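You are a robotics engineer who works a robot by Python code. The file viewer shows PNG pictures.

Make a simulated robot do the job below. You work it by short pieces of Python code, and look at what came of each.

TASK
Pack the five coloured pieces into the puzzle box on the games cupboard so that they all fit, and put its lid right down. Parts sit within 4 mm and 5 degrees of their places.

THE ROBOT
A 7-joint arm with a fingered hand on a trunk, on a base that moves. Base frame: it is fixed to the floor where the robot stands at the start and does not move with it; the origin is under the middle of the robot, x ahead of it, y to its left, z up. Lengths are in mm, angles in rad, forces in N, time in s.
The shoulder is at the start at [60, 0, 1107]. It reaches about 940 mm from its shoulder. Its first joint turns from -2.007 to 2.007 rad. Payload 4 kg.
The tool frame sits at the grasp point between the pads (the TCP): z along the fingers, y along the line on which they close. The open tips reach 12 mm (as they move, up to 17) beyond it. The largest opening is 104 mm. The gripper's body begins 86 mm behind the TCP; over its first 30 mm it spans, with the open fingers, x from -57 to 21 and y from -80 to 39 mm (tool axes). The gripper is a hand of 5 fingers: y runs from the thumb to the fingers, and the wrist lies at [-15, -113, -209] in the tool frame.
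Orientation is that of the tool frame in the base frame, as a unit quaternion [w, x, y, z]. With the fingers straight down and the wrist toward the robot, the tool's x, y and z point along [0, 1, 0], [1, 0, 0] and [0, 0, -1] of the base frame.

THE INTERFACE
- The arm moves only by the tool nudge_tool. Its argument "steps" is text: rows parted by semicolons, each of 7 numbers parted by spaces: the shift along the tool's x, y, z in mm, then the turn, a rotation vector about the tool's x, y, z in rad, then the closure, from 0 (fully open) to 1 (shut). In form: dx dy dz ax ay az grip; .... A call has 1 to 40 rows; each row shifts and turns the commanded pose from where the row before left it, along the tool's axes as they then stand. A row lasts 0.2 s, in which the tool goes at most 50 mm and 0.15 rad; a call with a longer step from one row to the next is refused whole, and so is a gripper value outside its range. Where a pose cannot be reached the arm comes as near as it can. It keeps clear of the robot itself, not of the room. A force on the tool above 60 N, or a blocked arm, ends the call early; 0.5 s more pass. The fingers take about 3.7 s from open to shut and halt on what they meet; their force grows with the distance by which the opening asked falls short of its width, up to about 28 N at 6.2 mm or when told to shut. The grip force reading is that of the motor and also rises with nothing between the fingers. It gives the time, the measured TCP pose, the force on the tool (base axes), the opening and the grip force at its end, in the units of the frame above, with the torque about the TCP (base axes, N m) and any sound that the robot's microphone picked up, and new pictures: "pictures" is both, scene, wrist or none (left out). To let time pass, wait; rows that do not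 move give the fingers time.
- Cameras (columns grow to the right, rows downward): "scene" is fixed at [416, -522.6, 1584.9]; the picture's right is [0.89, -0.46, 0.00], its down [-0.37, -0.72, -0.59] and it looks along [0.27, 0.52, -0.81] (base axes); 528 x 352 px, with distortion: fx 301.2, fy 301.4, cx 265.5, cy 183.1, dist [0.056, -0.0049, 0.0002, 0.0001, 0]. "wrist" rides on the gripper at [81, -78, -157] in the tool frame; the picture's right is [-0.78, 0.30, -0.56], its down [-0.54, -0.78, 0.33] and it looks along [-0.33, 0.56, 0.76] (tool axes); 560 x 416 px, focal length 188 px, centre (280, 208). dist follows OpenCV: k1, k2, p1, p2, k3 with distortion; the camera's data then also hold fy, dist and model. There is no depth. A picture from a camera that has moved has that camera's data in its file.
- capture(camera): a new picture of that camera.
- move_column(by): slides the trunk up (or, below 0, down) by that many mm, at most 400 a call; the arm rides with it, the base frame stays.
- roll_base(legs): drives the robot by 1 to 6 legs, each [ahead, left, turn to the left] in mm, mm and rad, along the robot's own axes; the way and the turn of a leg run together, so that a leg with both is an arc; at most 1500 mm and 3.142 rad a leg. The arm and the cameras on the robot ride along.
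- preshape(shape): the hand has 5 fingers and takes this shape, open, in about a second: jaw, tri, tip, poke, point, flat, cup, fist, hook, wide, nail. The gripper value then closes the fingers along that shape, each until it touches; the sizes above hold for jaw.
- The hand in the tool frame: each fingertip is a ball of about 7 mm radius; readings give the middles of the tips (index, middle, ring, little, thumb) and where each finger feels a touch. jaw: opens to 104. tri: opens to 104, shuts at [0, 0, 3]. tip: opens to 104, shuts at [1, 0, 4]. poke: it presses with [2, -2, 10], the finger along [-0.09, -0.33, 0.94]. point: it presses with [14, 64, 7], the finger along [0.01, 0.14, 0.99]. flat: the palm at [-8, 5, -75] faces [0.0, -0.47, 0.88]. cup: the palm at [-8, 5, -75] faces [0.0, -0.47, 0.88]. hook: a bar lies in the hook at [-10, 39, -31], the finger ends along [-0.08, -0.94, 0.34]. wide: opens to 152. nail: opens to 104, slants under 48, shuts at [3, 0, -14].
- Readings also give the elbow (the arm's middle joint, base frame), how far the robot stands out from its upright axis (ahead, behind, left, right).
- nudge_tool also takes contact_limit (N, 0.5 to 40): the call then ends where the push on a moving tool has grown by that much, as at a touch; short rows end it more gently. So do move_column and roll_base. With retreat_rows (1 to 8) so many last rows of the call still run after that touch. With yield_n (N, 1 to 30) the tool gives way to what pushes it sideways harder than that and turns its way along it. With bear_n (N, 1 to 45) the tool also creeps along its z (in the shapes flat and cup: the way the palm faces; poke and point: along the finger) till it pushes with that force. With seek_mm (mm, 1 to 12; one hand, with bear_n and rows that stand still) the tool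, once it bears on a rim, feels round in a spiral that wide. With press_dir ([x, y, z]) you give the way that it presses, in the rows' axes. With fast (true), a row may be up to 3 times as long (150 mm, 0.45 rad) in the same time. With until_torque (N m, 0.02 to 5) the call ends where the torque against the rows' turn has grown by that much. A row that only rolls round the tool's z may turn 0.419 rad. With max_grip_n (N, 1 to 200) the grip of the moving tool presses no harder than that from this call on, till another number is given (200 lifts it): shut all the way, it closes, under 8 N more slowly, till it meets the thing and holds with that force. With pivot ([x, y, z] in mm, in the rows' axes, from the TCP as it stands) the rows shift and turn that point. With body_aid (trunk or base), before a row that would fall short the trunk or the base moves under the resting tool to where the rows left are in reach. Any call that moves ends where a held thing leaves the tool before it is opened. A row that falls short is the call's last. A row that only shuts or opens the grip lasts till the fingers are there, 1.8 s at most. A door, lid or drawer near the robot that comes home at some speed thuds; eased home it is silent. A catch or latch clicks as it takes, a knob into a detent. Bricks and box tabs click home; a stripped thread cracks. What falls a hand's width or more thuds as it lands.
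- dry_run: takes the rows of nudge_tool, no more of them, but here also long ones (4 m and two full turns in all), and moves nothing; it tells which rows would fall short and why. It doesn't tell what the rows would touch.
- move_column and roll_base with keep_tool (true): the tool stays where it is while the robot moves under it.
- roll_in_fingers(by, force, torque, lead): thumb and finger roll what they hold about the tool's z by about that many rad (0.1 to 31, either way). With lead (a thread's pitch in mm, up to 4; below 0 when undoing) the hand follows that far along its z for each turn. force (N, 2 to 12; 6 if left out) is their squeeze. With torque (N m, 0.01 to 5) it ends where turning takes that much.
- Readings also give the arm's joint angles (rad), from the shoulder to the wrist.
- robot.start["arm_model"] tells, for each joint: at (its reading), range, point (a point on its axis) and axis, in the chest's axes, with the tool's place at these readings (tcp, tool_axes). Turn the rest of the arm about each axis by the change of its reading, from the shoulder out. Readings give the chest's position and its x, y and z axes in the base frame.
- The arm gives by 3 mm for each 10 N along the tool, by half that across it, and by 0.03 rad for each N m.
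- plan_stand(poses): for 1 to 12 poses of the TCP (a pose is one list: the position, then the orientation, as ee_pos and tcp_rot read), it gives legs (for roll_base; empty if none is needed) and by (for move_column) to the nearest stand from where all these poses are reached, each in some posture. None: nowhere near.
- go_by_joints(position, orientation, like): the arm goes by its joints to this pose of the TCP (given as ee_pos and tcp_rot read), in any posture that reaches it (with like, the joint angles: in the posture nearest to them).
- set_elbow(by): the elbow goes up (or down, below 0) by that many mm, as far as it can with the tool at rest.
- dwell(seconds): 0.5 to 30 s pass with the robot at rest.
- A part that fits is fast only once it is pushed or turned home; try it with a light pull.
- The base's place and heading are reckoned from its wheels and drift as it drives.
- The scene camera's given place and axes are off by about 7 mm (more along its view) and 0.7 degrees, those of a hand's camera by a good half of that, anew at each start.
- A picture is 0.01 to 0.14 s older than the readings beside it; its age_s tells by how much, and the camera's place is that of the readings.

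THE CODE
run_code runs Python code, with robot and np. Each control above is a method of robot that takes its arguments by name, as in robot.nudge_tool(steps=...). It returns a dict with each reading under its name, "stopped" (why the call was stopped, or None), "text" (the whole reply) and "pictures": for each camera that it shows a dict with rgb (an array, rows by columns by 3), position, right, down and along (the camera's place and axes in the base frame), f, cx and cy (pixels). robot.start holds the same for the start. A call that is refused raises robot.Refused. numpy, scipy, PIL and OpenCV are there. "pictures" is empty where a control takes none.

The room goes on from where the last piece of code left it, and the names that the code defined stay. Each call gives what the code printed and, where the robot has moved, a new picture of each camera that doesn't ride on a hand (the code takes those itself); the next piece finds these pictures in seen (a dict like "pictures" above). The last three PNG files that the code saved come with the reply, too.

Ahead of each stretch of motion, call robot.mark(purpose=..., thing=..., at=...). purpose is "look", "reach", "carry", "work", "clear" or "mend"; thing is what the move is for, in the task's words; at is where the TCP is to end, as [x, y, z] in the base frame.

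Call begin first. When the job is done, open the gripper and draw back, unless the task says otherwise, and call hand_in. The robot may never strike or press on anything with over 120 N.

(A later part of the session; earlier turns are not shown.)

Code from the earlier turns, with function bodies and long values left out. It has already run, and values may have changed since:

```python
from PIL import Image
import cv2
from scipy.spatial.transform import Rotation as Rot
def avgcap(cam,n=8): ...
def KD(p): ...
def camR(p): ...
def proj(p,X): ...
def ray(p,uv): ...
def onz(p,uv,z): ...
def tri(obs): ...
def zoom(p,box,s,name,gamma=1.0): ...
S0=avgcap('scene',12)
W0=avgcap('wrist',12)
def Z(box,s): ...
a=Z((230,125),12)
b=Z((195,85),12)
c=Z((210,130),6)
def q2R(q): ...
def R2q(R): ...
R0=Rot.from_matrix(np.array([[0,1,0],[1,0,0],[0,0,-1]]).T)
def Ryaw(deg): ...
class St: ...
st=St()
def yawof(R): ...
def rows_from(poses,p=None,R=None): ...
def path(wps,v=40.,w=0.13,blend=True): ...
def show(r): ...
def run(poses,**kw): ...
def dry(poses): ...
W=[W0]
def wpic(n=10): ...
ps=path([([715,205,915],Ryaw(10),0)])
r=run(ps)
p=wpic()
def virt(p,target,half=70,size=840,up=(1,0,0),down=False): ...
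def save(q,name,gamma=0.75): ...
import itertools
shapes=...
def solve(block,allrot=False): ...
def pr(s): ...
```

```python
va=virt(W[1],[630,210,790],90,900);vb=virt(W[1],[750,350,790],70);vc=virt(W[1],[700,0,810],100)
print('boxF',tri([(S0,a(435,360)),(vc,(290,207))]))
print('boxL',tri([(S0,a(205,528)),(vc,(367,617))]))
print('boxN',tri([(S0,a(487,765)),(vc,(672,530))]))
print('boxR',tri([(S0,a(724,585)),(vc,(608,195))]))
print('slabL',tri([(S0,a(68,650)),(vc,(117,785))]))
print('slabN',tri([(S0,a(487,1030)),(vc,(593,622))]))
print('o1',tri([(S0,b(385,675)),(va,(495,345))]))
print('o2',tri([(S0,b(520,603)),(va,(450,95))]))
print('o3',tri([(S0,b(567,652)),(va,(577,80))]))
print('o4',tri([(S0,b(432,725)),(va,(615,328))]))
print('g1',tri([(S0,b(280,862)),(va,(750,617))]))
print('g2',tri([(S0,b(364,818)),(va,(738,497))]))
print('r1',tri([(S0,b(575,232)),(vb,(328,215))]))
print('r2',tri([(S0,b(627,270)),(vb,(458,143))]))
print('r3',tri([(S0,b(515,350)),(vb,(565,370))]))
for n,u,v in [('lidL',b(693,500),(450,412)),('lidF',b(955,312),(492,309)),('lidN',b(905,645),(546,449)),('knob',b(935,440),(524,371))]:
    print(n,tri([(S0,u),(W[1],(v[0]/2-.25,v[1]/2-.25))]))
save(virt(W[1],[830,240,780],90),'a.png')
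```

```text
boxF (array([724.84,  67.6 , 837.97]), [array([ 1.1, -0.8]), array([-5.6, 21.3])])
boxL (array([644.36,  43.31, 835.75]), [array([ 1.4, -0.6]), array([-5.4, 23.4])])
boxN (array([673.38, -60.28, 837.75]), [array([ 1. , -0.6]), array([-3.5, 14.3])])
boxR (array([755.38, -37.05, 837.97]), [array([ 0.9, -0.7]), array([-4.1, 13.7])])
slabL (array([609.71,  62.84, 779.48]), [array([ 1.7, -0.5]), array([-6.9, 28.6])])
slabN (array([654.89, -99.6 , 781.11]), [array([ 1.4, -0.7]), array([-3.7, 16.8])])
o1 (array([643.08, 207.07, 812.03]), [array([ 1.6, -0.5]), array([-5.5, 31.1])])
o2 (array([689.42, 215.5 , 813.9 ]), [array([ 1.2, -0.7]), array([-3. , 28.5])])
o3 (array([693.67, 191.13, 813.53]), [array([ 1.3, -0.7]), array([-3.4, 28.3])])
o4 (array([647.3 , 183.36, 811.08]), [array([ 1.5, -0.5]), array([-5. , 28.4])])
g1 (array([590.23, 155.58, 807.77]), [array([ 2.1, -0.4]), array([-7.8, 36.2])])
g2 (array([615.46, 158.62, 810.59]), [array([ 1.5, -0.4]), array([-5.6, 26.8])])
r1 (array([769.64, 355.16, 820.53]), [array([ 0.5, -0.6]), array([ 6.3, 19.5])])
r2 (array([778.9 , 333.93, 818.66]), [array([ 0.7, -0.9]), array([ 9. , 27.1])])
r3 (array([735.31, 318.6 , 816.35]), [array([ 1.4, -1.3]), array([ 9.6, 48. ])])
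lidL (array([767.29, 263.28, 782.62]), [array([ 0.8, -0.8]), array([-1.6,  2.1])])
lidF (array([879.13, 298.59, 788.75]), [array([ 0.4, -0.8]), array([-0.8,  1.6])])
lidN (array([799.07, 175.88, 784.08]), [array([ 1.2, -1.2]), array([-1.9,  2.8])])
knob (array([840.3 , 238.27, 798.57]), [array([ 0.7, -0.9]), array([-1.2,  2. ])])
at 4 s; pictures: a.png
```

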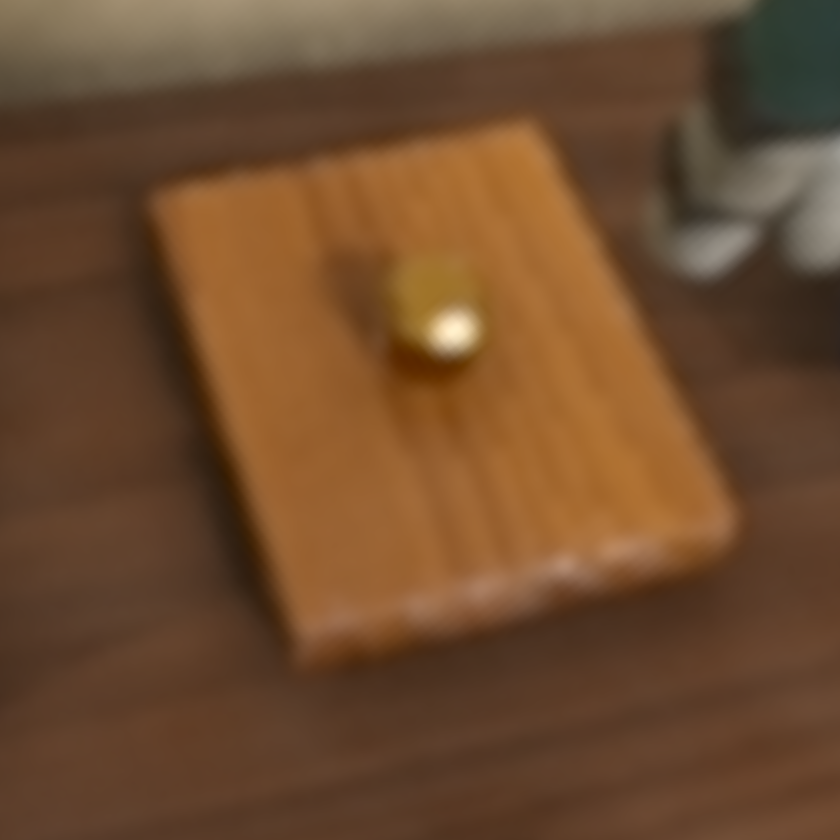

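```python
from scipy.optimize import least_squares
from scipy.ndimage import map_coordinates, gaussian_filter
from PIL import ImageDraw
P={};PR={}
def setp(k,v,sd,prior=None):
    P[k]=np.atleast_1d(np.array(v,float)); PR[k]=(P[k].copy() if prior is None else np.atleast_1d(np.array(prior,float)),np.ones_like(P[k])*sd)
setp('zt',766,20);setp('c',24,3);setp('g',0.4,1);setp('ch',23.5,3)
setp('wc',np.zeros(6),np.array([3,3,3,.005,.005,.005]));setp('sc',np.zeros(6),np.array([6,6,10,.01,.01,.01]))
setp('boxd',[43,55,6,837,784,780],10)
setp('lidd',[55,43,781,8],10)
setp('box',[698,3,15.5],50);setp('lid',[838,240,18],50)
setp('O',[655,198,10.5],50);setp('G',[598,218,-86],50);setp('Y',[626,385,-59],50);setp('R',[738,333,21],50);setp('B',[835,130,-16],50)
def poly_edges(cells):
    cs=set(cells);E=[]
    for cell in cells:
        for ax in range(3):
            u,v=[i for i in range(3) if i!=ax]
            for su in(-1,1):
                for sv in(-1,1):
                    du=np.eye(3,dtype=int)[u]*su;dv=np.eye(3,dtype=int)[v]*sv
                    if tuple(cell+du) in cs or tuple(cell+dv) in cs: continue
                    for t in (-.3,-.1,.1,.3):
                        E.append((np.array(cell)+.5*(du+dv)+t*np.eye(3)[ax],du+dv,np.eye(3)[ax]))
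    return [np.array(x,float) for x in zip(*E)]
PE={n:poly_edges(s) for n,s in shapes.items()}
def rect(hx,hy,z,n=12):
    t=np.linspace(-.88,.88,n);o=np.ones(n)
    X=np.vstack([np.c_[hx*t,hy*o,z*o],np.c_[hx*t,-hy*o,z*o],np.c_[hx*o,hy*t,z*o],np.c_[-hx*o,hy*t,z*o]])
    return X,np.repeat(np.array([[1,0,0],[1,0,0],[0,1,0],[0,1,0.]]),n,0)
def verts(hx,hy,z0,z1,n=6):
    t=z0+(z1-z0)*np.linspace(.12,.88,n);o=np.ones(n)
    return np.vstack([np.c_[sx*hx*o,sy*hy*o,t] for sx in(-1,1) for sy in(-1,1)]),np.tile([0,0,1.],(4*n,1))
def geom(n,P):
    c,g,ch=P['c'][0],P['g'][0],P['ch'][0]
    if n in shapes:
        X,N,D=PE[n]; return (X+[0,0,.5])*[c,c,ch]-N*[g,g,0],D
    if n=='box':
        ax,ay,t,zr,zf,zb=P['boxd']; L=[rect(ax,ay,zr),rect(ax-t,ay-t,zr),rect(ax,ay,zb,8),verts(ax,ay,zb,zr)]
    if n=='lid':
        lx,ly,z,t=P['lidd']; L=[rect(lx,ly,0),rect(lx,ly,-t)]
    return np.vstack([l[0] for l in L]),np.vstack([l[1] for l in L])
def solids(n,P):
    c,g,ch=P['c'][0],P['g'][0],P['ch'][0]
    if n in shapes:
        cs=set(shapes[n]);out=[]
        for cell in shapes[n]:
            m=(np.array(cell)+[0,0,.5])*[c,c,ch];lo=m-np.array([c,c,ch])/2;hi=m+np.array([c,c,ch])/2
            for k in range(2):
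                e=np.eye(3,dtype=int)[k]
                if tuple(cell-e) not in cs: lo[k]+=g
                if tuple(cell+e) not in cs: hi[k]-=g
            out.append((lo,hi))
        return out
    if n=='box':
        ax,ay,t,zr,zf,zb=P['boxd']
        return [(np.array(l),np.array(h)) for l,h in [([-ax,-ay,zb],[-ax+t,ay,zr]),([ax-t,-ay,zb],[ax,ay,zr]),([-ax,-ay,zb],[ax,-ay+t,zr]),([-ax,ay-t,zb],[ax,ay,zr])]]
    if n=='lid':
        lx,ly,z,t=P['lidd']; return [(np.array([-lx,-ly,-t]),np.array([lx,ly,0]))]
def Rz(d):
    a=np.radians(d);return np.array([[np.cos(a),-np.sin(a),0],[np.sin(a),np.cos(a),0],[0,0,1]])
def rv2m(v): return cv2.Rodrigues(np.array(v,float))[0]
def toolpose(v,P):
    d=P['v%d'%v['id']]; 
    if 'Rt' not in v: v['Rt']=q2R(v['q']).as_matrix()
    return rv2m(d[3:])@v['Rt'],v['ee']+d[:3]
def opose(n,key,v,P):
    q=P[key]
    if len(q)==3: return Rz(q[2]),np.array([q[0],q[1],0 if n=='box' else P['lidd'][2] if n=='lid' else P['zt'][0]])
    if len(q)==4: return Rz(q[2]),np.array([q[0],q[1],q[3]])
    R=rv2m(np.radians([q[4],q[5],0]))@Rz(q[2]);t=np.array([q[0],q[1],q[3]])
    if key.endswith('h'):   # held: in the hand's upright frame (x=tool y, y=tool x, z up)
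        Rt,pt=toolpose(v,P);H=Rt@R0.as_matrix().T; return H@R,pt+H@t
    return R,t
def cam(v,P):
    if 'Rc' not in v: v['Rc']=camR(v)
    d=P['sc'] if 'dist' in v else P['wc']; R=rv2m(d[3:])@v['Rc']; pos=v['position']+v['Rc'].T@d[:3]
    q=dict(v)
    if 'dist' not in v:
        e=P['v%d'%v['id']];M=rv2m(e[3:]); R=R@M.T; pos=v['ee']+e[:3]+M@(pos-v['ee']); q['cx']=279.5;q['cy']=207.5; q['f']=v['f']*(1+P['wf'][0])
    q.update(position=pos,right=R[0],down=R[1],along=R[2],Rc=R); return q
setp('wf',0,0.002)
def fproj(q,X):
    Xc=(X-q['position'])@q['Rc'].T;x=Xc[:,0]/Xc[:,2];y=Xc[:,1]/Xc[:,2]
    if 'dist' in q:
        D=q['dist'];r2=x*x+y*y;k=1+D[0]*r2+D[1]*r2*r2;x,y=x*k+2*D[2]*x*y+D[3]*(r2+2*x*x),y*k+D[2]*(r2+2*y*y)+2*D[3]*x*y
    return np.c_[x*q['f']+q['cx'],y*q.get('fy',q['f'])+q['cy']]
V=[]
def addview(v,objs,mask=None):
    v['id']=len(V);v['objs']=dict(objs);v['mask']=mask;V.append(v)
    if 'dist' not in v: setp('v%d'%v['id'],np.zeros(6),np.array([.3,.3,.3,.002,.002,.002]))
def visible(v,X,P):
    C=cam(v,P)['position'];vis=np.ones(len(X),bool)
    for n,key in v['objs'].items():
        R,t=opose(n,key,v,P);o=(X-t)@R;d=(C-t)@R-o;d/=np.linalg.norm(d,axis=1)[:,None];d[np.abs(d)<1e-9]=1e-9
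        for lo,hi in solids(n,P):
            t1=(lo+.02-o)/d;t2=(hi-.02-o)/d;tn=np.minimum(t1,t2).max(1);tf=np.maximum(t1,t2).min(1);vis&=~((tf>tn)&(tf>0))
    return vis
def match(v,rng):
    out=[];q=cam(v,P);H_,W_=v['rgb'].shape[:2]
    if 'lin' not in v: v['lin']=np.asarray(v['rgb'],float)
    allp={}
    for n,key in v['objs'].items():
        X,D=geom(n,P);R,t=opose(n,key,v,P);Xw=X@R.T+t;uv=fproj(q,Xw);T=fproj(q,Xw+D@R.T)-uv;ln=np.linalg.norm(T,axis=1);T/=ln[:,None]
        dep=(Xw-q['position'])@q['along']
        ok=visible(v,Xw,P)&(dep>20)&(uv[:,0]>4)&(uv[:,0]<W_-5)&(uv[:,1]>4)&(uv[:,1]<H_-5)&(ln*dep/q['f']>0.3)
        if v['mask'] is not None: ok&=~v['mask'][np.clip(uv[:,1].round().astype(int),0,H_-1),np.clip(uv[:,0].round().astype(int),0,W_-1)]
        allp[n]=(uv,T,ok)
    U=np.vstack([u[o] for u,t,o in allp.values()]);TT=np.vstack([t[o] for u,t,o in allp.values()])
    for n,key in v['objs'].items():
        if n in v.get('skip',()): continue
        uv,T,ok=allp[n];N=np.c_[-T[:,1],T[:,0]];idx=np.where(ok)[0]
        if not len(idx): continue
        s=np.arange(-rng-.5,rng+.51,.1);prof=0
        for k in(-.7,0,.7):
            pts=uv[idx,None]+s[None,:,None]*N[idx,None]+k*T[idx,None]
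            if 'spl' not in v:
                from scipy.ndimage import spline_filter; v['spl']=[spline_filter(v['lin'][...,ch]) for ch in range(3)]
            prof=prof+np.stack([map_coordinates(v['spl'][ch],[pts[...,1],pts[...,0]],order=3,prefilter=False) for ch in range(3)],-1)/3
        gr=np.linalg.norm(prof[:,10:]-prof[:,:-10],axis=2);ss=s[5:-5];j=gr.argmax(1);m=gr.max(1)
        good=(j>0)&(j<len(ss)-1)&(m>7)
        w=np.clip(m/25,0,1)
        for a_,i in enumerate(idx):   # a parallel edge close by biases the peak
            dd=U-uv[i];near=(np.abs(TT@T[i])>.9)&(np.abs(dd@T[i])<5)&(np.abs(dd@N[i])>.6)&(np.abs(dd@N[i])<2.6)
            if near.any(): w[a_]*=.3
        if good.any(): out.append((v,n,key,idx[good],(uv[idx]+ss[j,None]*N[idx])[good],N[idx][good],w[good]))
    return out
def fit(keys,views=None,rngs=(3,2,1.5,1.5),verbose=True):
    views=V if views is None else views
    keys=[k for k in keys if k in P]
    for rng in rngs:
        M=[match(v,rng) for v in views]
        sizes=np.cumsum([0]+[len(P[k]) for k in keys])
        def vres(v,m,Q):
            if not m: return np.zeros(0)
            q=cam(v,Q);r=[]
            for _,n,key,idx,pt,N,w in m:
                R,t=opose(n,key,v,Q);r.append(((fproj(q,geom(n,Q)[0][idx]@R.T+t)-pt)*N).sum(1)*w/.3)
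            return np.concatenate(r)
        for it in range(4):
            A=np.diag(np.concatenate([1/PR[k][1]**2 for k in keys]));bb=A@np.concatenate([PR[k][0]-P[k] for k in keys]);rs=[]
            for v,m in zip(views,M):
                r=vres(v,m,P);rs.append(r)
                if not len(r): continue
                J=np.zeros((len(r),sizes[-1]))
                for ki,k in enumerate(keys):
                    if k[0]=='v' and k!='v%d'%v['id']: continue
                    if k[0] in 'YGORB' and k not in v['objs'].values(): continue
                    for i in range(len(P[k])):
                        Q=dict(P);Q[k]=P[k].copy();h=1e-5;Q[k][i]+=h;J[:,sizes[ki]+i]=(vres(v,m,Q)-r)/h
                ww=1/(1+(r/(rng*.8))**2)/2;A+=J.T@(J*ww[:,None]);bb-=J.T@(r*ww)
            dx=np.linalg.solve(A,bb)
            for ki,k in enumerate(keys): P[k]=P[k]+dx[sizes[ki]:sizes[ki+1]]
    sd=np.sqrt(np.diag(np.linalg.inv(A)))
    if verbose:
        print('res px',[(len(r),round(float(np.median(np.abs(r))*.3*1.5),2)) if len(r) else 0 for r in rs])
        for ki,k in enumerate(keys): print(k,np.round(P[k],4 if k[0] in 'vws' else 2).tolist(),'+-',np.round(sd[sizes[ki]:sizes[ki+1]],2).tolist())
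def overlay(v,target,half,name,size=900,gamma=.75,up=(1,0,0),objs=None):
    q=virt(cam(v,P),target,half,size,up);q['Rc']=camR(q)
    im=Image.fromarray((np.clip(q['rgb']/255,0,1)**gamma*255).astype(np.uint8));d=ImageDraw.Draw(im)
    for n,key in (objs or v['objs']).items():
        X,D=geom(n,P);R,t=opose(n,key,v,P);Xw=X@R.T+t;ok=visible(v,Xw,P)&((Xw-q['position'])@q['along']>20)
        for u1,u2 in zip(fproj(q,Xw-1.3*D@R.T)[ok],fproj(q,Xw+1.3*D@R.T)[ok]): d.line([*u1,*u2],fill=(0,255,255))
    if name: im.save(name)
    return im
def polymask(*polys,s=2):
    m=np.zeros((416,560),np.uint8)
    for p in polys: cv2.fillPoly(m,[(np.array(p)/s).round().astype(np.int32)],1)
    return cv2.dilate(m,np.ones((5,5)))>0
mjaw=polymask([(570,392),(610,365),(680,343),(780,390),(890,490),(1120,480),(1120,832),(880,832),(790,660),(740,620),(695,540),(610,580),(560,610),(510,620),(503,590),(575,535),(600,480),(640,452),(670,440),(620,432),(572,408)])
OBJ={n:n for n in ['Y','G','O','R','B','box','lid']}
addview(S0,OBJ);addview(W[0],OBJ,mjaw);addview(W[1],OBJ,mjaw)
P['sc'][3:]=[0,-0.008,0]
for v in V:
    pass
# coarse start: objects from the close hand view, then the cameras
fit(['Y','G','O','R','box','lid'],[V[2]],(6,5,3,2))
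overlay(V[2],[680,290,790],150,'a.png');overlay(V[2],[750,90,790],150,'b.png');overlay(V[0],[720,180,790],220,'c.png')
```

```text
res px [(359, 0.31)]
Y [628.15, 394.01, -59.65] +- [0.82, 1.37, 0.24]
G [605.18, 215.52, -86.44] +- [0.16, 0.18, 0.26]
O [661.72, 195.99, 9.01] +- [0.18, 0.19, 0.38]
R [740.62, 329.85, 21.59] +- [0.28, 0.17, 0.4]
box [704.02, -0.13, 15.22] +- [0.12, 0.21, 0.18]
lid [855.76, 232.92, 19.04] +- [0.35, 0.3, 0.46]
at 4 s; pictures: a.png, b.png, c.png
```

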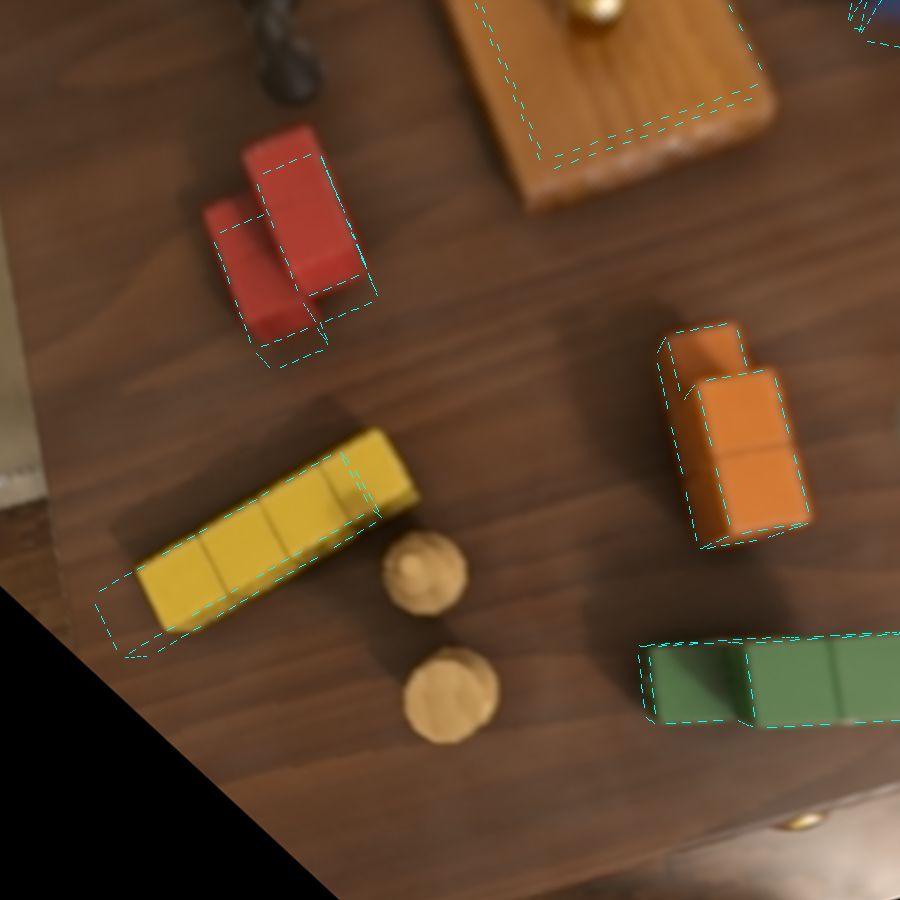

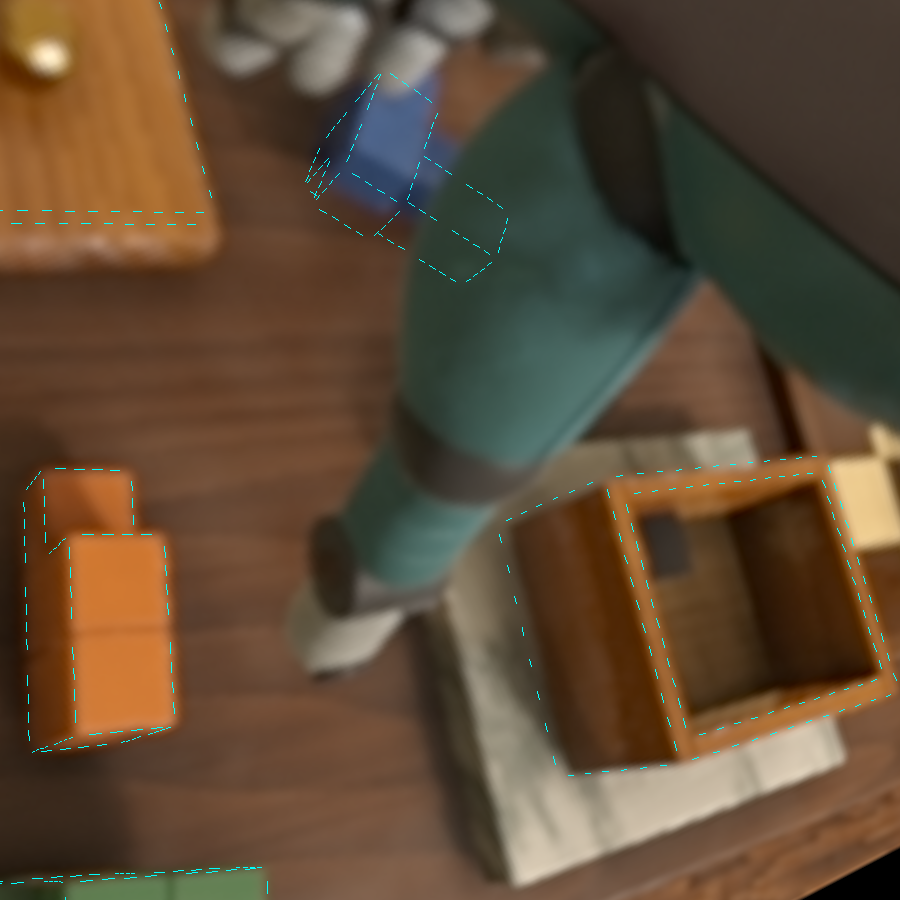

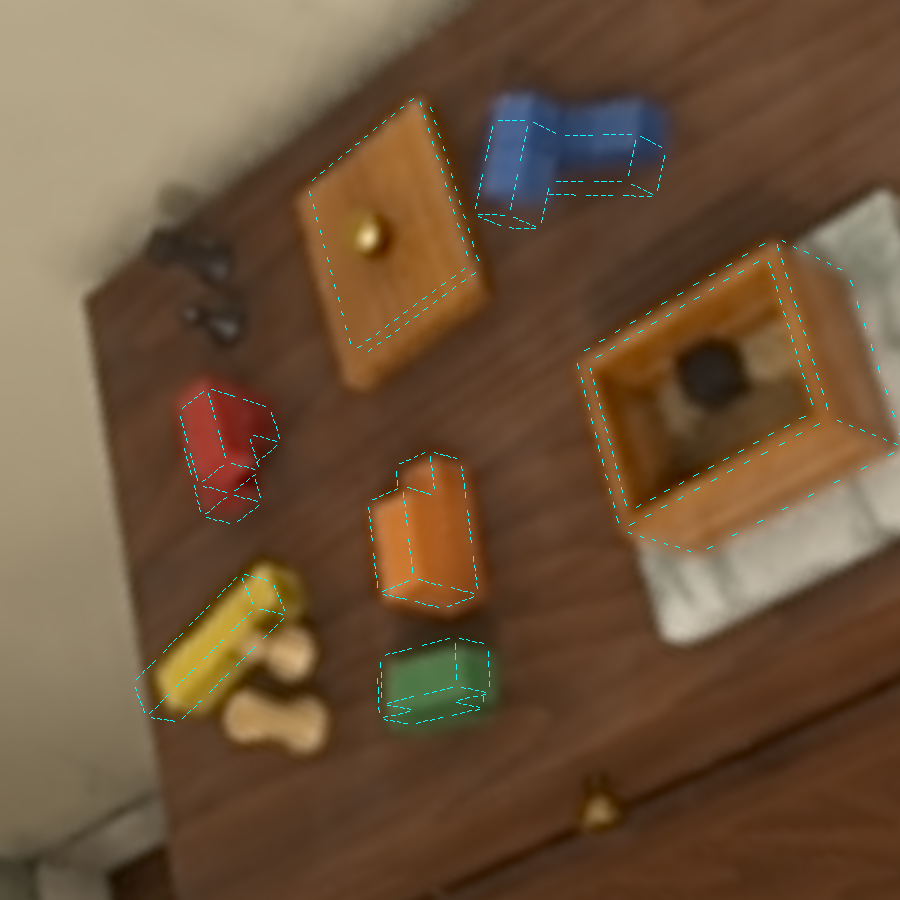

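```python
P['Y']=np.array([636.5,381,-59.6]);P['R']=np.array([750,335,21.6]);P['lid']=np.array([845,237,19.]);P['B']=np.array([846,127,-16.]);P['lidd']=np.array([60,47,781,8.])
P['boxd'][5]=785
fit(['Y','G','O','R','box','lid','B','lidd'],[V[2]],(4,3,2))
fit(['sc'],[V[0]],(3,2))
ALL=['zt','c','g','ch','wc','sc','wf','boxd','lidd','Y','G','O','R','B','box','lid']
fit(ALL+['v1','v2'],V,(3,2,2,1.5,1.5))
overlay(V[2],[680,290,790],150,'a.png');overlay(V[2],[750,120,790],170,'b.png');overlay(V[0],[720,180,790],220,'c.png')
```

```text
res px [(487, 0.25)]
Y [636.73, 379.78, -59.99] +- [0.12, 0.16, 0.16]
G [605.17, 215.51, -86.42] +- [0.16, 0.18, 0.26]
O [661.71, 195.98, 9.02] +- [0.19, 0.19, 0.38]
R [750.67, 333.81, 21.62] +- [0.19, 0.12, 0.29]
box [703.99, -0.06, 15.2] +- [0.11, 0.2, 0.17]
lid [844.23, 236.21, 18.91] +- [7.41, 1.07, 0.19]
B [845.92, 127.37, -11.86] +- [0.59, 0.45, 2.04]
lidd [62.51, 48.26, 783.73, 0.01] +- [2.08, 1.61, 9.53, 0.41]
res px [(579, 0.28)]
sc [3.8188, 9.8872, 19.7219, -0.014, -0.0036, -0.0067] +- [1.9, 1.97, 1.62, 0.0, 0.0, 0.0]
res px [(536, 0.14), (129, 0.29), (483, 0.16)]
zt [759.49] +- [2.74]
c [24.01] +- [0.12]
g [-0.25] +- [0.08]
ch [23.6] +- [0.24]
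wc [-1.7619, -2.1522, -2.428, -0.0012, 0.0035, 0.0013] +- [2.57, 2.56, 2.57, 0.0, 0.0, 0.0]
sc [6.2583, 6.3053, -4.6287, -0.0052, -0.0037, -0.0068] +- [3.89, 3.57, 5.13, 0.0, 0.0, 0.0]
wf [0.0014] +- [0.0]
boxd [43.29, 55.82, 7.25, 833.44, 784.0, 780.38] +- [0.21, 0.33, 0.17, 2.65, 10.0, 2.76]
lidd [62.6, 49.93, 774.46, 0.01] +- [0.32, 0.24, 2.78, 0.34]
Y [635.94, 386.28, -59.79] +- [2.66, 2.66, 0.21]
G [603.88, 216.83, -86.34] +- [2.72, 2.69, 0.32]
O [662.44, 197.74, 9.6] +- [2.65, 2.66, 0.39]
R [753.0, 340.01, 22.0] +- [2.6, 2.58, 0.31]
B [851.85, 128.22, -11.2] +- [2.66, 2.69, 0.8]
box [704.43, -1.02, 15.32] +- [2.72, 2.9, 0.22]
lid [852.6, 239.97, 19.1] +- [2.64, 2.59, 0.23]
v1 [0.0681, -0.0182, 0.0106, 0.0008, -0.0006, 0.0006] +- [0.3, 0.3, 0.3, 0.0, 0.0, 0.0]
v2 [-0.0778, 0.0389, 0.0056, -0.0007, 0.0008, -0.0002] +- [0.3, 0.3, 0.3, 0.0, 0.0, 0.0]
at 4 s; pictures: a.png, b.png, c.png
```

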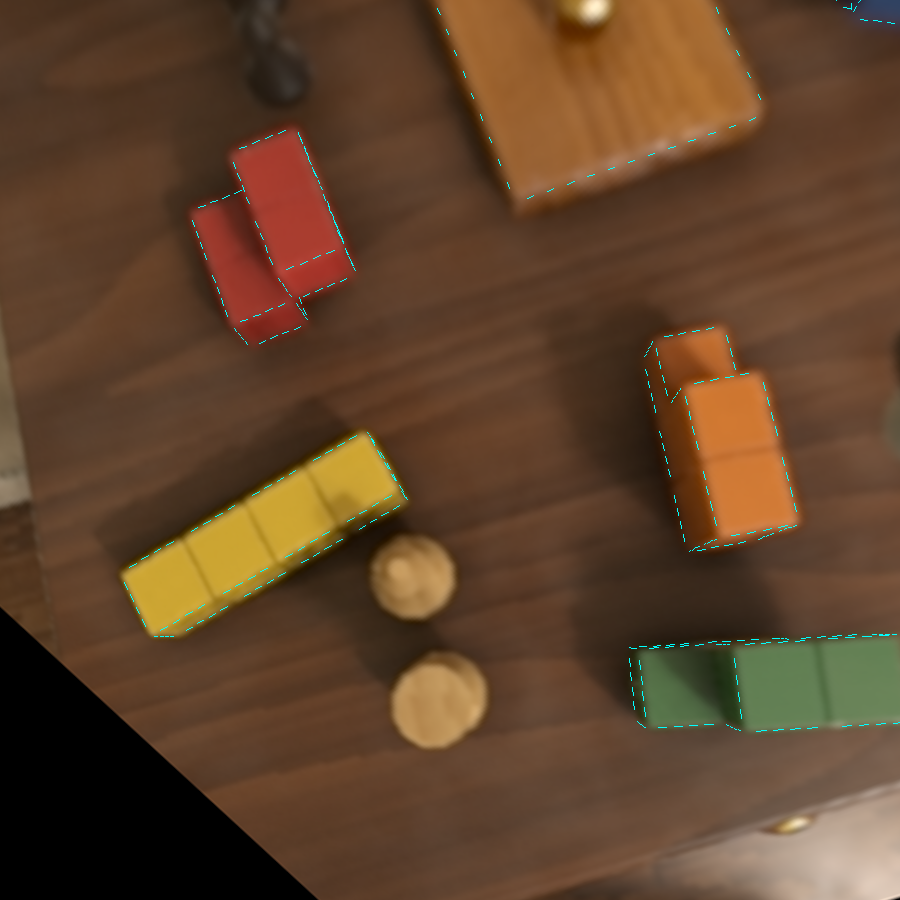

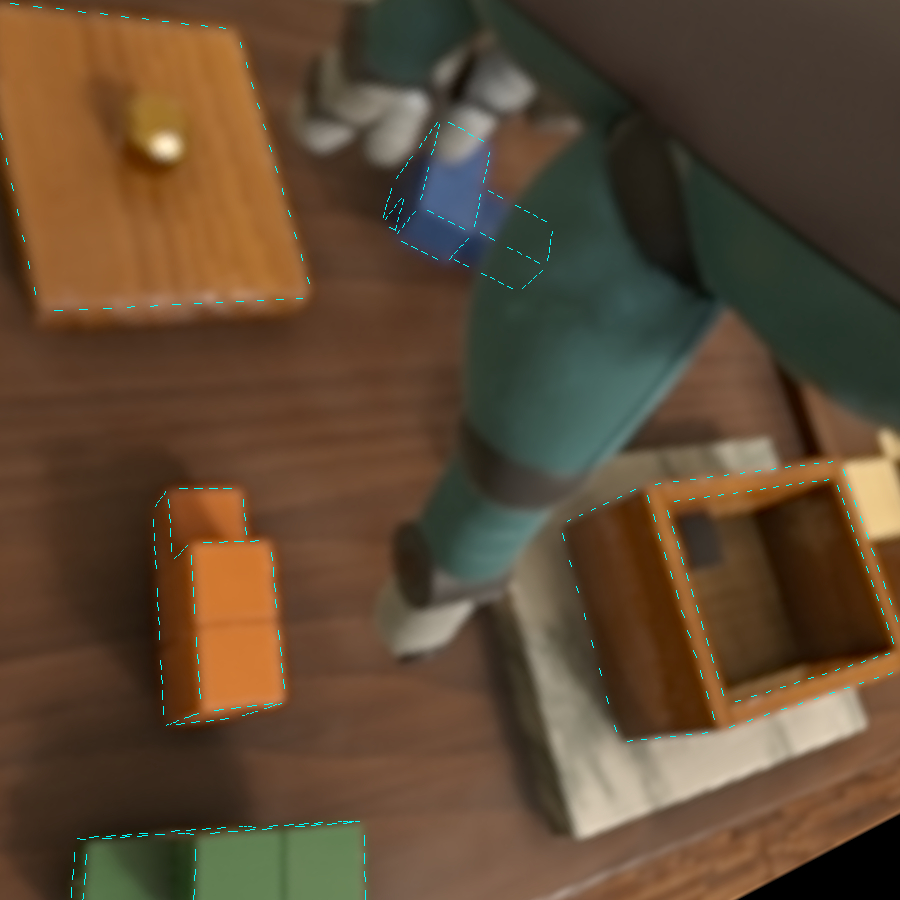

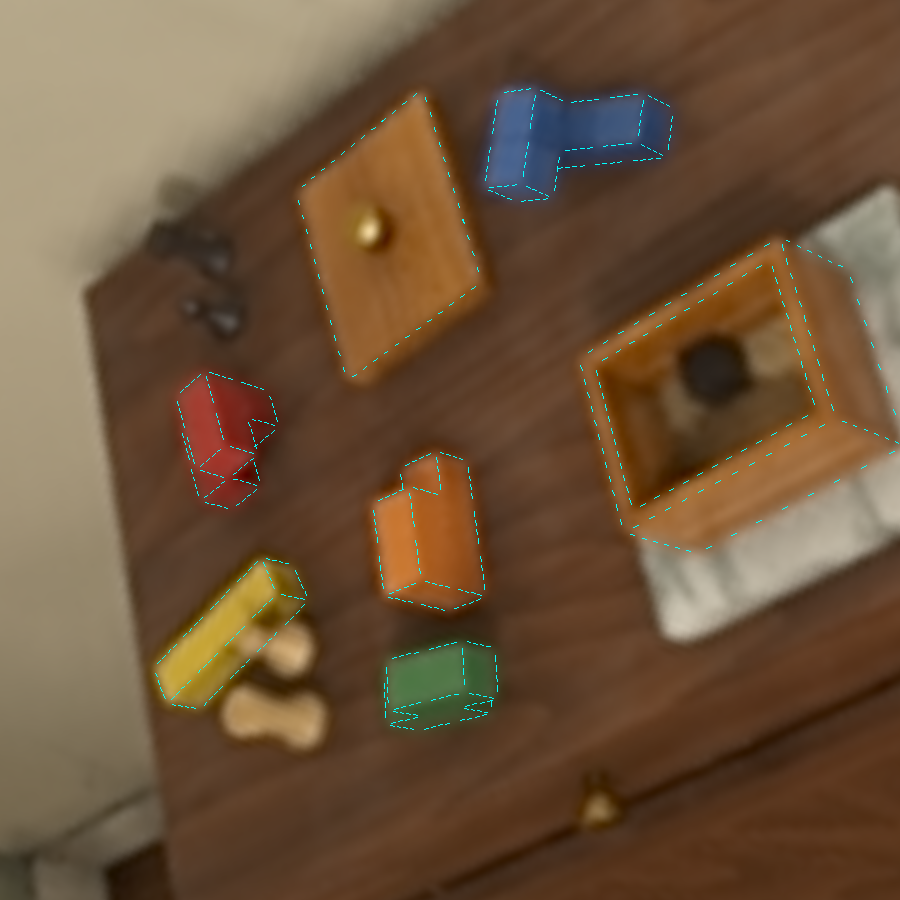

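```python
def relin(v,g=2.2):
    v['lin']=(np.clip(np.asarray(v['rgb'],float),0,255)/255)**g*255*1.6; v.pop('spl',None)
for v in V: relin(v)
P['lidd']=np.array([61,49,776,15.])
fit(ALL+['v1','v2'],V,(2,1.5,1.5))
h=lambda x,y:(x/2-.25,y/2-.25)
c0,c1,c2=[cam(v,P) for v in V]
print('black pawn head',tri([(c0,b(712,205)),(c1,c(472,280)),(c2,h(420,283))]))
print('white pawn head',tri([(c0,b(237,495)),(c1,c(450,655)),(c2,h(260,514))]))
print('white rook top',tri([(c0,b(122,518)),(c1,c(461,742)),(c2,h(212,592))]))
AM=robot.start['arm_model'];at=np.array(AM['at']);pt=np.array(AM['point']);axs=np.array(AM['axis']);rg=np.array(AM['range'])
def fk(q):
    R=np.eye(3);t=np.zeros(3);A=[];Pp=[]
    for i in range(7):
        A.append(R@axs[i]);Pp.append(R@pt[i]+t);M=rv2m(axs[i]*(q[i]-at[i]));t=t+R@(pt[i]-M@pt[i]);R=R@M
    p=R@np.array(AM['tcp'])+t;J=np.array([np.r_[np.cross(a_,p-x)/300,a_] for a_,x in zip(A,Pp)]).T
    return p,R@np.array(AM['tool_axes']).T,J,Pp
def sim(seq,chest,q):
    out=[];prev=None
    for s in seq:
        s=np.array(s,float);mn=9
        for u in (np.linspace(0,1,25) if prev is not None else [1]*10):
            x=s if prev is None else prev+(s-prev)*u
            for it in range(4):
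                p,R,J,_=fk(q);e=np.r_[(x[:3]-chest-p)/300,Rot.from_matrix(Ryaw(x[3]).as_matrix()@R.T).as_rotvec()]
                Ji=J.T@np.linalg.inv(J@J.T+1e-3*np.eye(6));z=np.zeros(7);z[2]=-.05*q[2]
                q=np.clip(q+np.clip(Ji@e+(np.eye(7)-Ji@J)@z,-.2,.2),rg[:,0],rg[:,1])
            mn=min(mn,abs(q[5]))
        prev=s;print(s,q,'err %.3f minq6 %.2f'%(np.linalg.norm(e),mn))
seq=[(715,205,915,10),(674,200,807,9.6),(688,-30,850,105),(864,126,807,-11),(675,16,850,105),(606,181,807,94),(698,22,850,-75),(764,344,807,22),(711,-24,850,-75),(654,355,783,30),(728,5,850,15),(852,240,795,0),(704,0,860,86)]
for ch_ in [(150,70,1110),(150,70,980)]:
    print(ch_);sim(seq,np.array(ch_),np.array(st.last['joint angles']))
print(robot.plan_stand(poses=[list(s[:3])+R2q(Ryaw(s[3])) for s in seq[1:]])['text'])
print('front edge',onz(c2,h(100,738),760),onz(c2,h(800,790),760))
```

```text
res px [(475, 0.14), (119, 0.17), (428, 0.14)]
zt [760.12] +- [2.77]
c [23.93] +- [0.12]
g [0.29] +- [0.08]
ch [23.46] +- [0.27]
wc [-2.5382, -1.6037, -2.5865, -0.0015, 0.0018, 0.0034] +- [2.57, 2.58, 2.58, 0.0, 0.0, 0.0]
sc [7.6462, 4.2559, -5.928, -0.0033, -0.0022, -0.0056] +- [3.94, 3.73, 5.32, 0.0, 0.0, 0.0]
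wf [0.0006] +- [0.0]
boxd [43.3, 55.79, 6.72, 834.18, 784.0, 779.55] +- [0.21, 0.36, 0.15, 2.68, 10.0, 2.82]
lidd [61.81, 49.01, 775.38, 0.26] +- [0.35, 0.26, 2.84, 0.62]
Y [634.84, 385.41, -59.62] +- [2.68, 2.69, 0.22]
G [603.06, 216.5, -86.31] +- [2.74, 2.71, 0.39]
O [661.86, 197.59, 9.62] +- [2.66, 2.67, 0.42]
R [751.76, 339.58, 21.99] +- [2.62, 2.61, 0.32]
B [850.92, 128.09, -11.31] +- [2.71, 2.71, 1.02]
box [703.88, -1.06, 15.62] +- [2.73, 2.91, 0.21]
lid [851.18, 239.79, 19.17] +- [2.66, 2.61, 0.25]
v1 [0.0915, 0.0007, 0.0136, 0.0003, -0.0005, 0.0007] +- [0.3, 0.3, 0.3, 0.0, 0.0, 0.0]
v2 [-0.1056, 0.0185, -0.0023, -0.0006, 0.0005, -0.0001] +- [0.3, 0.3, 0.3, 0.0, 0.0, 0.0]
black pawn head (array([830.42, 356.34, 806.53]), [array([0.1, 0.2]), array([0.3, 0.1]), array([-0.8, -0.7])])
white pawn head (array([637.52, 302.91, 807.41]), [array([-0.3, -0.4]), array([-0.6,  0.2]), array([3.1, 0.2])])
white rook top (array([599.53, 291.96, 821.78]), [array([ 0. , -0.1]), array([-0.1,  0. ]), array([0.2, 0.3])])
(150, 70, 1110)
[715. 205. 915.  10.] [-0.38  0.62 -0.14  1.86  0.13  0.04 -0.02] err 0.000 minq6 0.04
[674.  200.  807.    9.6] [-0.33  0.84 -0.06  1.96  0.17 -0.29 -0.04] err 0.000 minq6 0.00
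[688. -30. 850. 105.] [ 0.77  1.19  0.76  1.25 -0.17  1.24 -2.02] err 0.000 minq6 0.03
[864. 126. 807. -11.] [-0.5   1.22 -0.64  1.28  1.05  0.27 -0.35] err 0.000 minq6 0.11
[675.  16. 850. 105.] [ 0.4   0.99  0.19  1.38  0.41  1.17 -2.33] err 0.000 minq6 0.08
[606. 181. 807.  94.] [ 0.07  0.9   0.12  1.79  0.89  0.73 -2.4 ] err 0.000 minq6 0.73
[698.  22. 850. -75.] [-0.61  0.95 -0.62  1.71  2.85 -0.58 -1.37] err 0.000 minq6 0.04
[764. 344. 807.  22.] [-0.39  1.04  0.1   1.45  1.77 -0.11 -1.78] err 0.000 minq6 0.02
[711. -24. 850. -75.] [-0.14  0.85 -0.13  1.67  2.23 -0.71 -1.04] err 0.000 minq6 0.01
[654. 355. 783.  30.] [-0.39  0.97  0.2   1.78  0.51 -0.27 -0.61] err 0.000 minq6 0.27
[728.   5. 850.  15.] [ 0.61  0.86  0.48  1.8  -0.18  0.01 -0.46] err 0.000 minq6 0.01
[852. 240. 795.   0.] [-0.51  1.18 -0.36  1.23  0.33  0.17  0.15] err 0.000 minq6 0.01
[704.   0. 860.  86.] [ 0.71  1.06  0.62  1.38  0.09  0.98 -1.88] err 0.000 minq6 0.05
(150, 70, 980)
[715. 205. 915.  10.] [-0.39  0.36 -0.15  1.77 -0.02  0.38  0.11] err 0.000 minq6 0.38
[674.  200.  807.    9.6] [-0.43  0.49 -0.17  1.99 -0.19  0.04  0.32] err 0.000 minq6 0.04
[688. -30. 850. 105.] [ 0.65  0.88  0.53  1.23  0.15  1.44 -2.1 ] err 0.000 minq6 0.04
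[864. 126. 807. -11.] [-0.5   0.95 -0.62  1.31  0.57  0.42 -0.01] err 0.000 minq6 0.36
[675.  16. 850. 105.] [ 0.4   0.75  0.19  1.36  0.43  1.4  -2.22] err 0.000 minq6 0.32
[606. 181. 807.  94.] [ 0.03  0.58  0.06  1.82  0.77  0.95 -2.14] err 0.000 minq6 0.95
[698.  22. 850. -75.] [-0.97  1.03 -1.29  1.69  0.45  0.86  1.05] err 0.000 minq6 0.11
[764. 344. 807.  22.] [-0.34  0.78  0.17  1.48 -0.53  0.29  0.5 ] err 0.000 minq6 0.28
[711. -24. 850. -75.] [-0.25  0.59 -0.28  1.66 -0.65  0.87  1.76] err 0.000 minq6 0.28
[654. 355. 783.  30.] [-0.39  0.64  0.22  1.83 -1.28  0.13  1.23] err 0.000 minq6 0.13
[728.   5. 850.  15.] [ 0.82  0.64  0.79  1.78 -0.43  0.32 -0.17] err 0.000 minq6 0.11
[852. 240. 795.   0.] [-0.39  0.9  -0.16  1.27 -0.22  0.37  0.51] err 0.000 minq6 0.23
[704.   0. 860.  86.] [ 0.62  0.78  0.47  1.35  0.32  1.22 -1.88] err 0.000 minq6 0.29
legs: [[150.0, 75.0, 0.0]]
by: 0.0
front edge [528.34 284.88 760.  ] [ 706.   -298.25  760.  ]
at 4 s; pictures: scene
```

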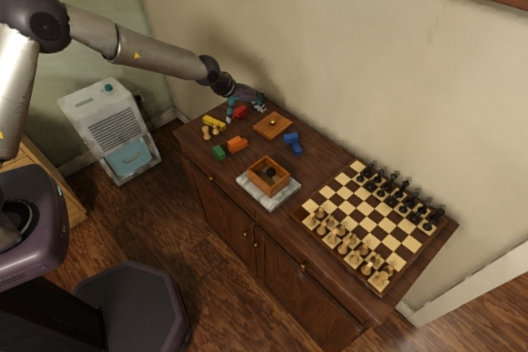

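```python
for ch_ in [(110,60,910)]:
    print(ch_);sim(seq,np.array(ch_),np.array(st.last['joint angles']))
```

```text
(110, 60, 910)
[715. 205. 915.  10.] [-0.36  0.39 -0.12  1.51 -0.02  0.61  0.1 ] err 0.000 minq6 0.61
[674.  200.  807.    9.6] [-0.33  0.43 -0.06  1.81 -0.18  0.28  0.27] err 0.000 minq6 0.28
[688. -30. 850. 105.] [ 0.41  0.85  0.2   0.97  0.4   1.67 -2.11] err 0.000 minq6 0.28
[864. 126. 807. -11.] [-0.4   0.92 -0.53  1.06  0.3   0.63  0.19] err 0.000 minq6 0.56
[675.  16. 850. 105.] [ 0.33  0.77  0.17  1.11  0.44  1.58 -2.09] err 0.000 minq6 0.53
[606. 181. 807.  94.] [-0.01  0.54  0.04  1.63  0.7   1.12 -1.95] err 0.000 minq6 1.12
[698.  22. 850. -75.] [-0.67  0.68 -0.78  1.46 -0.21  1.03  1.45] err 0.000 minq6 0.32
[764. 344. 807.  22.] [-0.26  0.78  0.3   1.25 -0.47  0.53  0.36] err 0.000 minq6 0.52
[711. -24. 850. -75.] [-0.2   0.58 -0.19  1.43 -0.61  1.08  1.63] err 0.000 minq6 0.51
[654. 355. 783.  30.] [-0.25  0.61  0.38  1.66 -0.66  0.33  0.53] err 0.000 minq6 0.33
[728.   5. 850.  15.] [ 0.41  0.49  0.3   1.58  0.23  0.52 -0.61] err 0.000 minq6 0.31
[852. 240. 795.   0.] [-0.39  0.92 -0.2   1.02 -0.07  0.6   0.36] err 0.000 minq6 0.46
[704.   0. 860.  86.] [ 0.41  0.76  0.23  1.1   0.47  1.43 -1.83] err 0.000 minq6 0.52
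at 4 s; pictures: none, as the robot has not moved
```

```python
robot.mark(purpose='reach',thing='orange piece',at=[674,200,806])
r=robot.move_column(by=-200,keep_tool=True);show(r)
r=robot.roll_base(legs=[[110,45,0]],keep_tool=True);show(r)
r=robot.preshape(shape='tri');print(r['text']);st.last=r
p=wpic();zoom(p,(0,0,560,416),2,'a.png',0.8)
```

```text
t 7.1 stop None p [710.3, 200.5, 916.3] err [-4.7 -4.5  1.3] yaw 9.8 z [-0.007, 0.001, -1.0] F [0.2, -0.5, -0.2] T [0.0, 0.02, 0.05] w 104.0 gf 0.1
t 10.2 stop None p [709.8, 200.6, 913.6] err [-5.2 -4.4 -1.4] yaw 9.8 z [-0.004, 0.001, -1.0] F [-0.4, 0.8, -0.5] T [-0.03, 0.0, -0.03] w 104.0 gf 0.1
clock: 11.1
ee_pos: [709.8, 200.8, 913.4]
tcp_rot: [-0.002, 0.644, 0.765, -0.001]
force: [1.2, 0.5, 0.1]
torque: [-0.01, 0.02, -0.02]
grip_width: 102.4
gripper_force: 0.1
shape: tri
fingertips: [[7.7, 57.6, 3.0], [-8.5, 59.1, 3.9], [-24.8, -6.5, -51.6], [-36.0, -8.4, -56.1], [0.0, -59.2, 1.5]]
joint angles: [-0.499, 0.312, -0.284, 1.595, 0.068, 0.593, 0.044]
elbow: [261.5, 94.5, 1239.2]
trunk travel left (down, up): [-487.0, 503.0]
robot x, y, heading: [110.0, 47.0, 0.002]
stands out: [680.0, 276.0, 277.0, 276.0]
chest position: [119.8, 49.1, 907.9]
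chest axes: [[0.9999, -0.0006, -0.0119], [0.0005, 1.0, -0.0047], [0.0119, 0.0047, 0.9999]]
W 2 [ 618.2  266.9 1070.9]
at 11 s; pictures: scene, a.png
```

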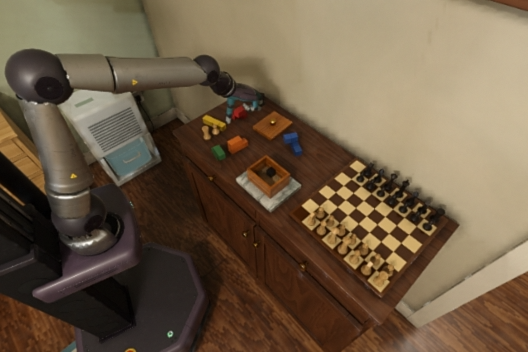

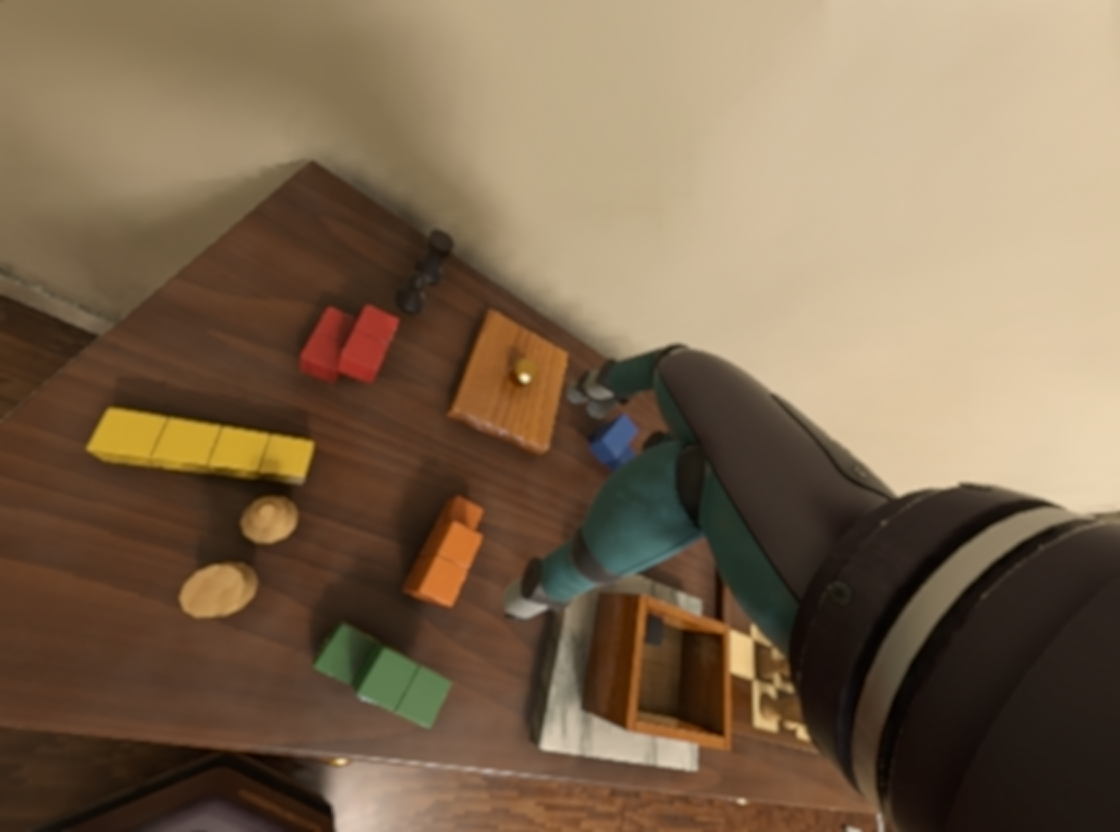

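```python
for p in W:
    Rt=q2R(p['q']).as_matrix();print(Rt.T@(p['position']-p['ee']),np.round(Rot.from_matrix(camR(p)@Rt).as_rotvec(),4).tolist())
for i in range(3):
    r=robot.capture(camera='wrist');q=r['pictures']['wrist'];print(q['position'],q['along'].tolist())
print(r.keys(),r['text'])
```

```text
[  81.67  -79.67 -155.77] [0.677, -0.6681, -2.5085]
[  80.24  -78.04 -155.54] [0.673, -0.6722, -2.5068]
[  81.03  -79.63 -157.03] [0.6726, -0.6722, -2.5068]
[ 618.2  266.9 1070.9] [0.6012, -0.2328, -0.7644]
[ 618.2  266.9 1070.9] [0.6012, -0.2328, -0.7644]
[ 618.2  266.9 1070.9] [0.6012, -0.2328, -0.7644]
dict_keys(['stopped', 'text', 'taken', 'pictures']) taken
at 11 s; pictures: none, as the robot has not moved
```

```python
Rm=Rot.from_rotvec([0.674,-0.671,-2.5073]).as_matrix(); tm=np.array([81,-78.3,-156.7])
def fixtool(p):
    p['ee_read']=p['ee'].copy(); p['Rt']=camR(p).T@Rm; p['ee']=p['position']-p['Rt']@tm
for p in W: fixtool(p)
VSD=np.array([.8,.8,.8,.002,.002,.002])
def addview(v,objs,mask=None):
    v['id']=len(V);v['objs']=dict(objs);v['mask']=mask;V.append(v);relin(v)
    if 'dist' not in v: setp('v%d'%v['id'],np.zeros(6),VSD)
for k in('v1','v2'): setp(k,np.zeros(6),np.array([2.5,2.5,.8,.002,.002,.004]))
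addview(W[2],OBJ,mjaw)
def wpic(n=10):
    p=avgcap('wrist',n); p['ee']=np.array(st.last['ee_pos']); p['q']=st.last['tcp_rot']; p['tips']=np.array(st.last['fingertips']); fixtool(p); p['cmd']=st.p.copy(); W.append(p); print('W',len(W)-1,'tool from cam',p['ee'],'read',p['ee_read'],'cmd',st.p,'tips',p['tips'][[0,1,4]].tolist()); return p
st.p=np.array([709.4,200.8,913.6]);st.R=q2R(st.last['tcp_rot'])
def wpt(key,xy):
    q=P[key];return q[:2]+(Rz(q[2])@np.r_[xy,0])[:2]
t=wpt('O',[12,0]);print(t)
ps=path([([*t,832],Ryaw(9.6),0.3)],v=30)
r=run(ps,pictures='wrist');q=r['pictures']['wrist'];print(q['position'])
p=wpic();print(p['position']);zoom(p,(0,0,560,416),2,'a.png',0.8)
```

```text
[673.69 199.59]
t 12.9 stop None p [673.6, 199.6, 832.1] err [-0.09  0.01  0.1 ] yaw 9.8 z [-0.004, 0.001, -1.0] F [-0.7, 0.1, 0.2] T [-0.02, 0.0, 0.04] w 73.2 gf 0.1
[582.2 265.6 989.8]
W 3 tool from cam [672.79 199.61 832.63] read [673.6 199.6 832.1] cmd [673.69 199.59 832.  ] tips [[8.7, 44.1, 3.7], [-8.5, 44.3, 3.6], [0.0, -44.5, 2.7]]
[582.3 265.6 989.8]
at 13 s; pictures: scene, a.png
```

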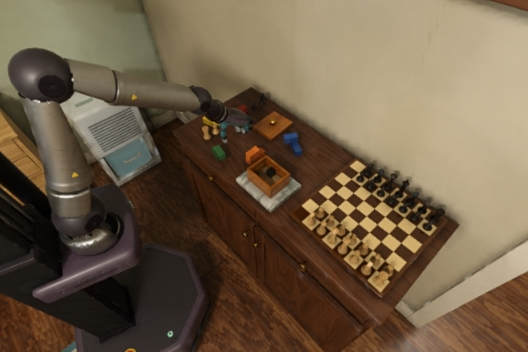

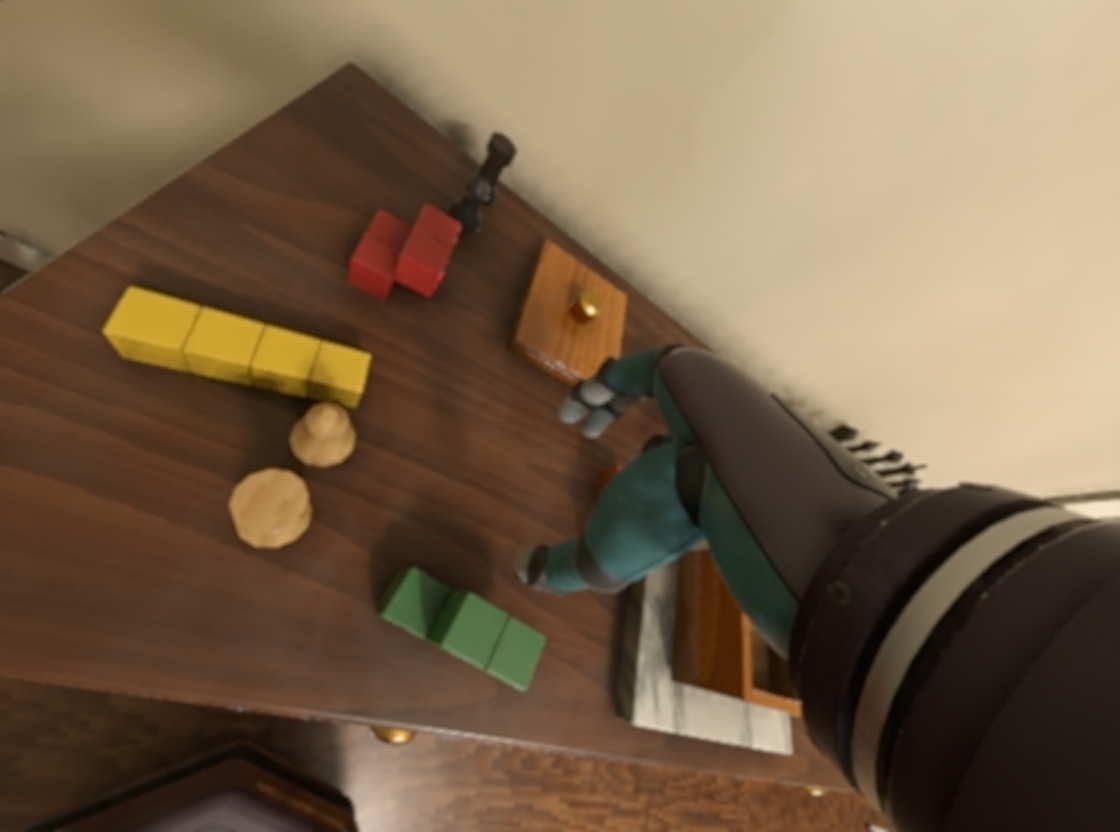

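```python
print(r['text'])
S1=avgcap('scene',8)
zoom(S1,(180,80,330,220),7,'a.png',.75)
zoom(S1,(230,130,290,190),14,'b.png',.75)
```

```text
clock: 12.9
ee_pos: [673.6, 199.6, 832.1]
tcp_rot: [-0.002, 0.644, 0.765, -0.001]
force: [-0.7, 0.1, 0.2]
torque: [-0.02, 0.0, 0.04]
grip_width: 73.2
gripper_force: 0.1
shape: tri
fingertips: [[8.7, 44.1, 3.7], [-8.5, 44.3, 3.6], [-25.1, -7.5, -54.8], [-35.7, -7.6, -61.4], [0.0, -44.5, 2.7]]
joint angles: [-0.525, 0.328, -0.279, 1.834, 0.061, 0.34, 0.07]
elbow: [265.3, 97.9, 1238.1]
joints allow a turn about the tool's z of: [2.618, -2.793]
trunk travel left (down, up): [-487.0, 503.0]
robot x, y, heading: [110.0, 47.1, 0.002]
stands out: [640.0, 276.0, 277.0, 276.0]
chest position: [119.8, 49.2, 907.8]
chest axes: [[0.9999, -0.0006, -0.0118], [0.0005, 1.0, -0.0048], [0.0118, 0.0047, 0.9999]]
at 13 s; pictures: a.png, b.png
```

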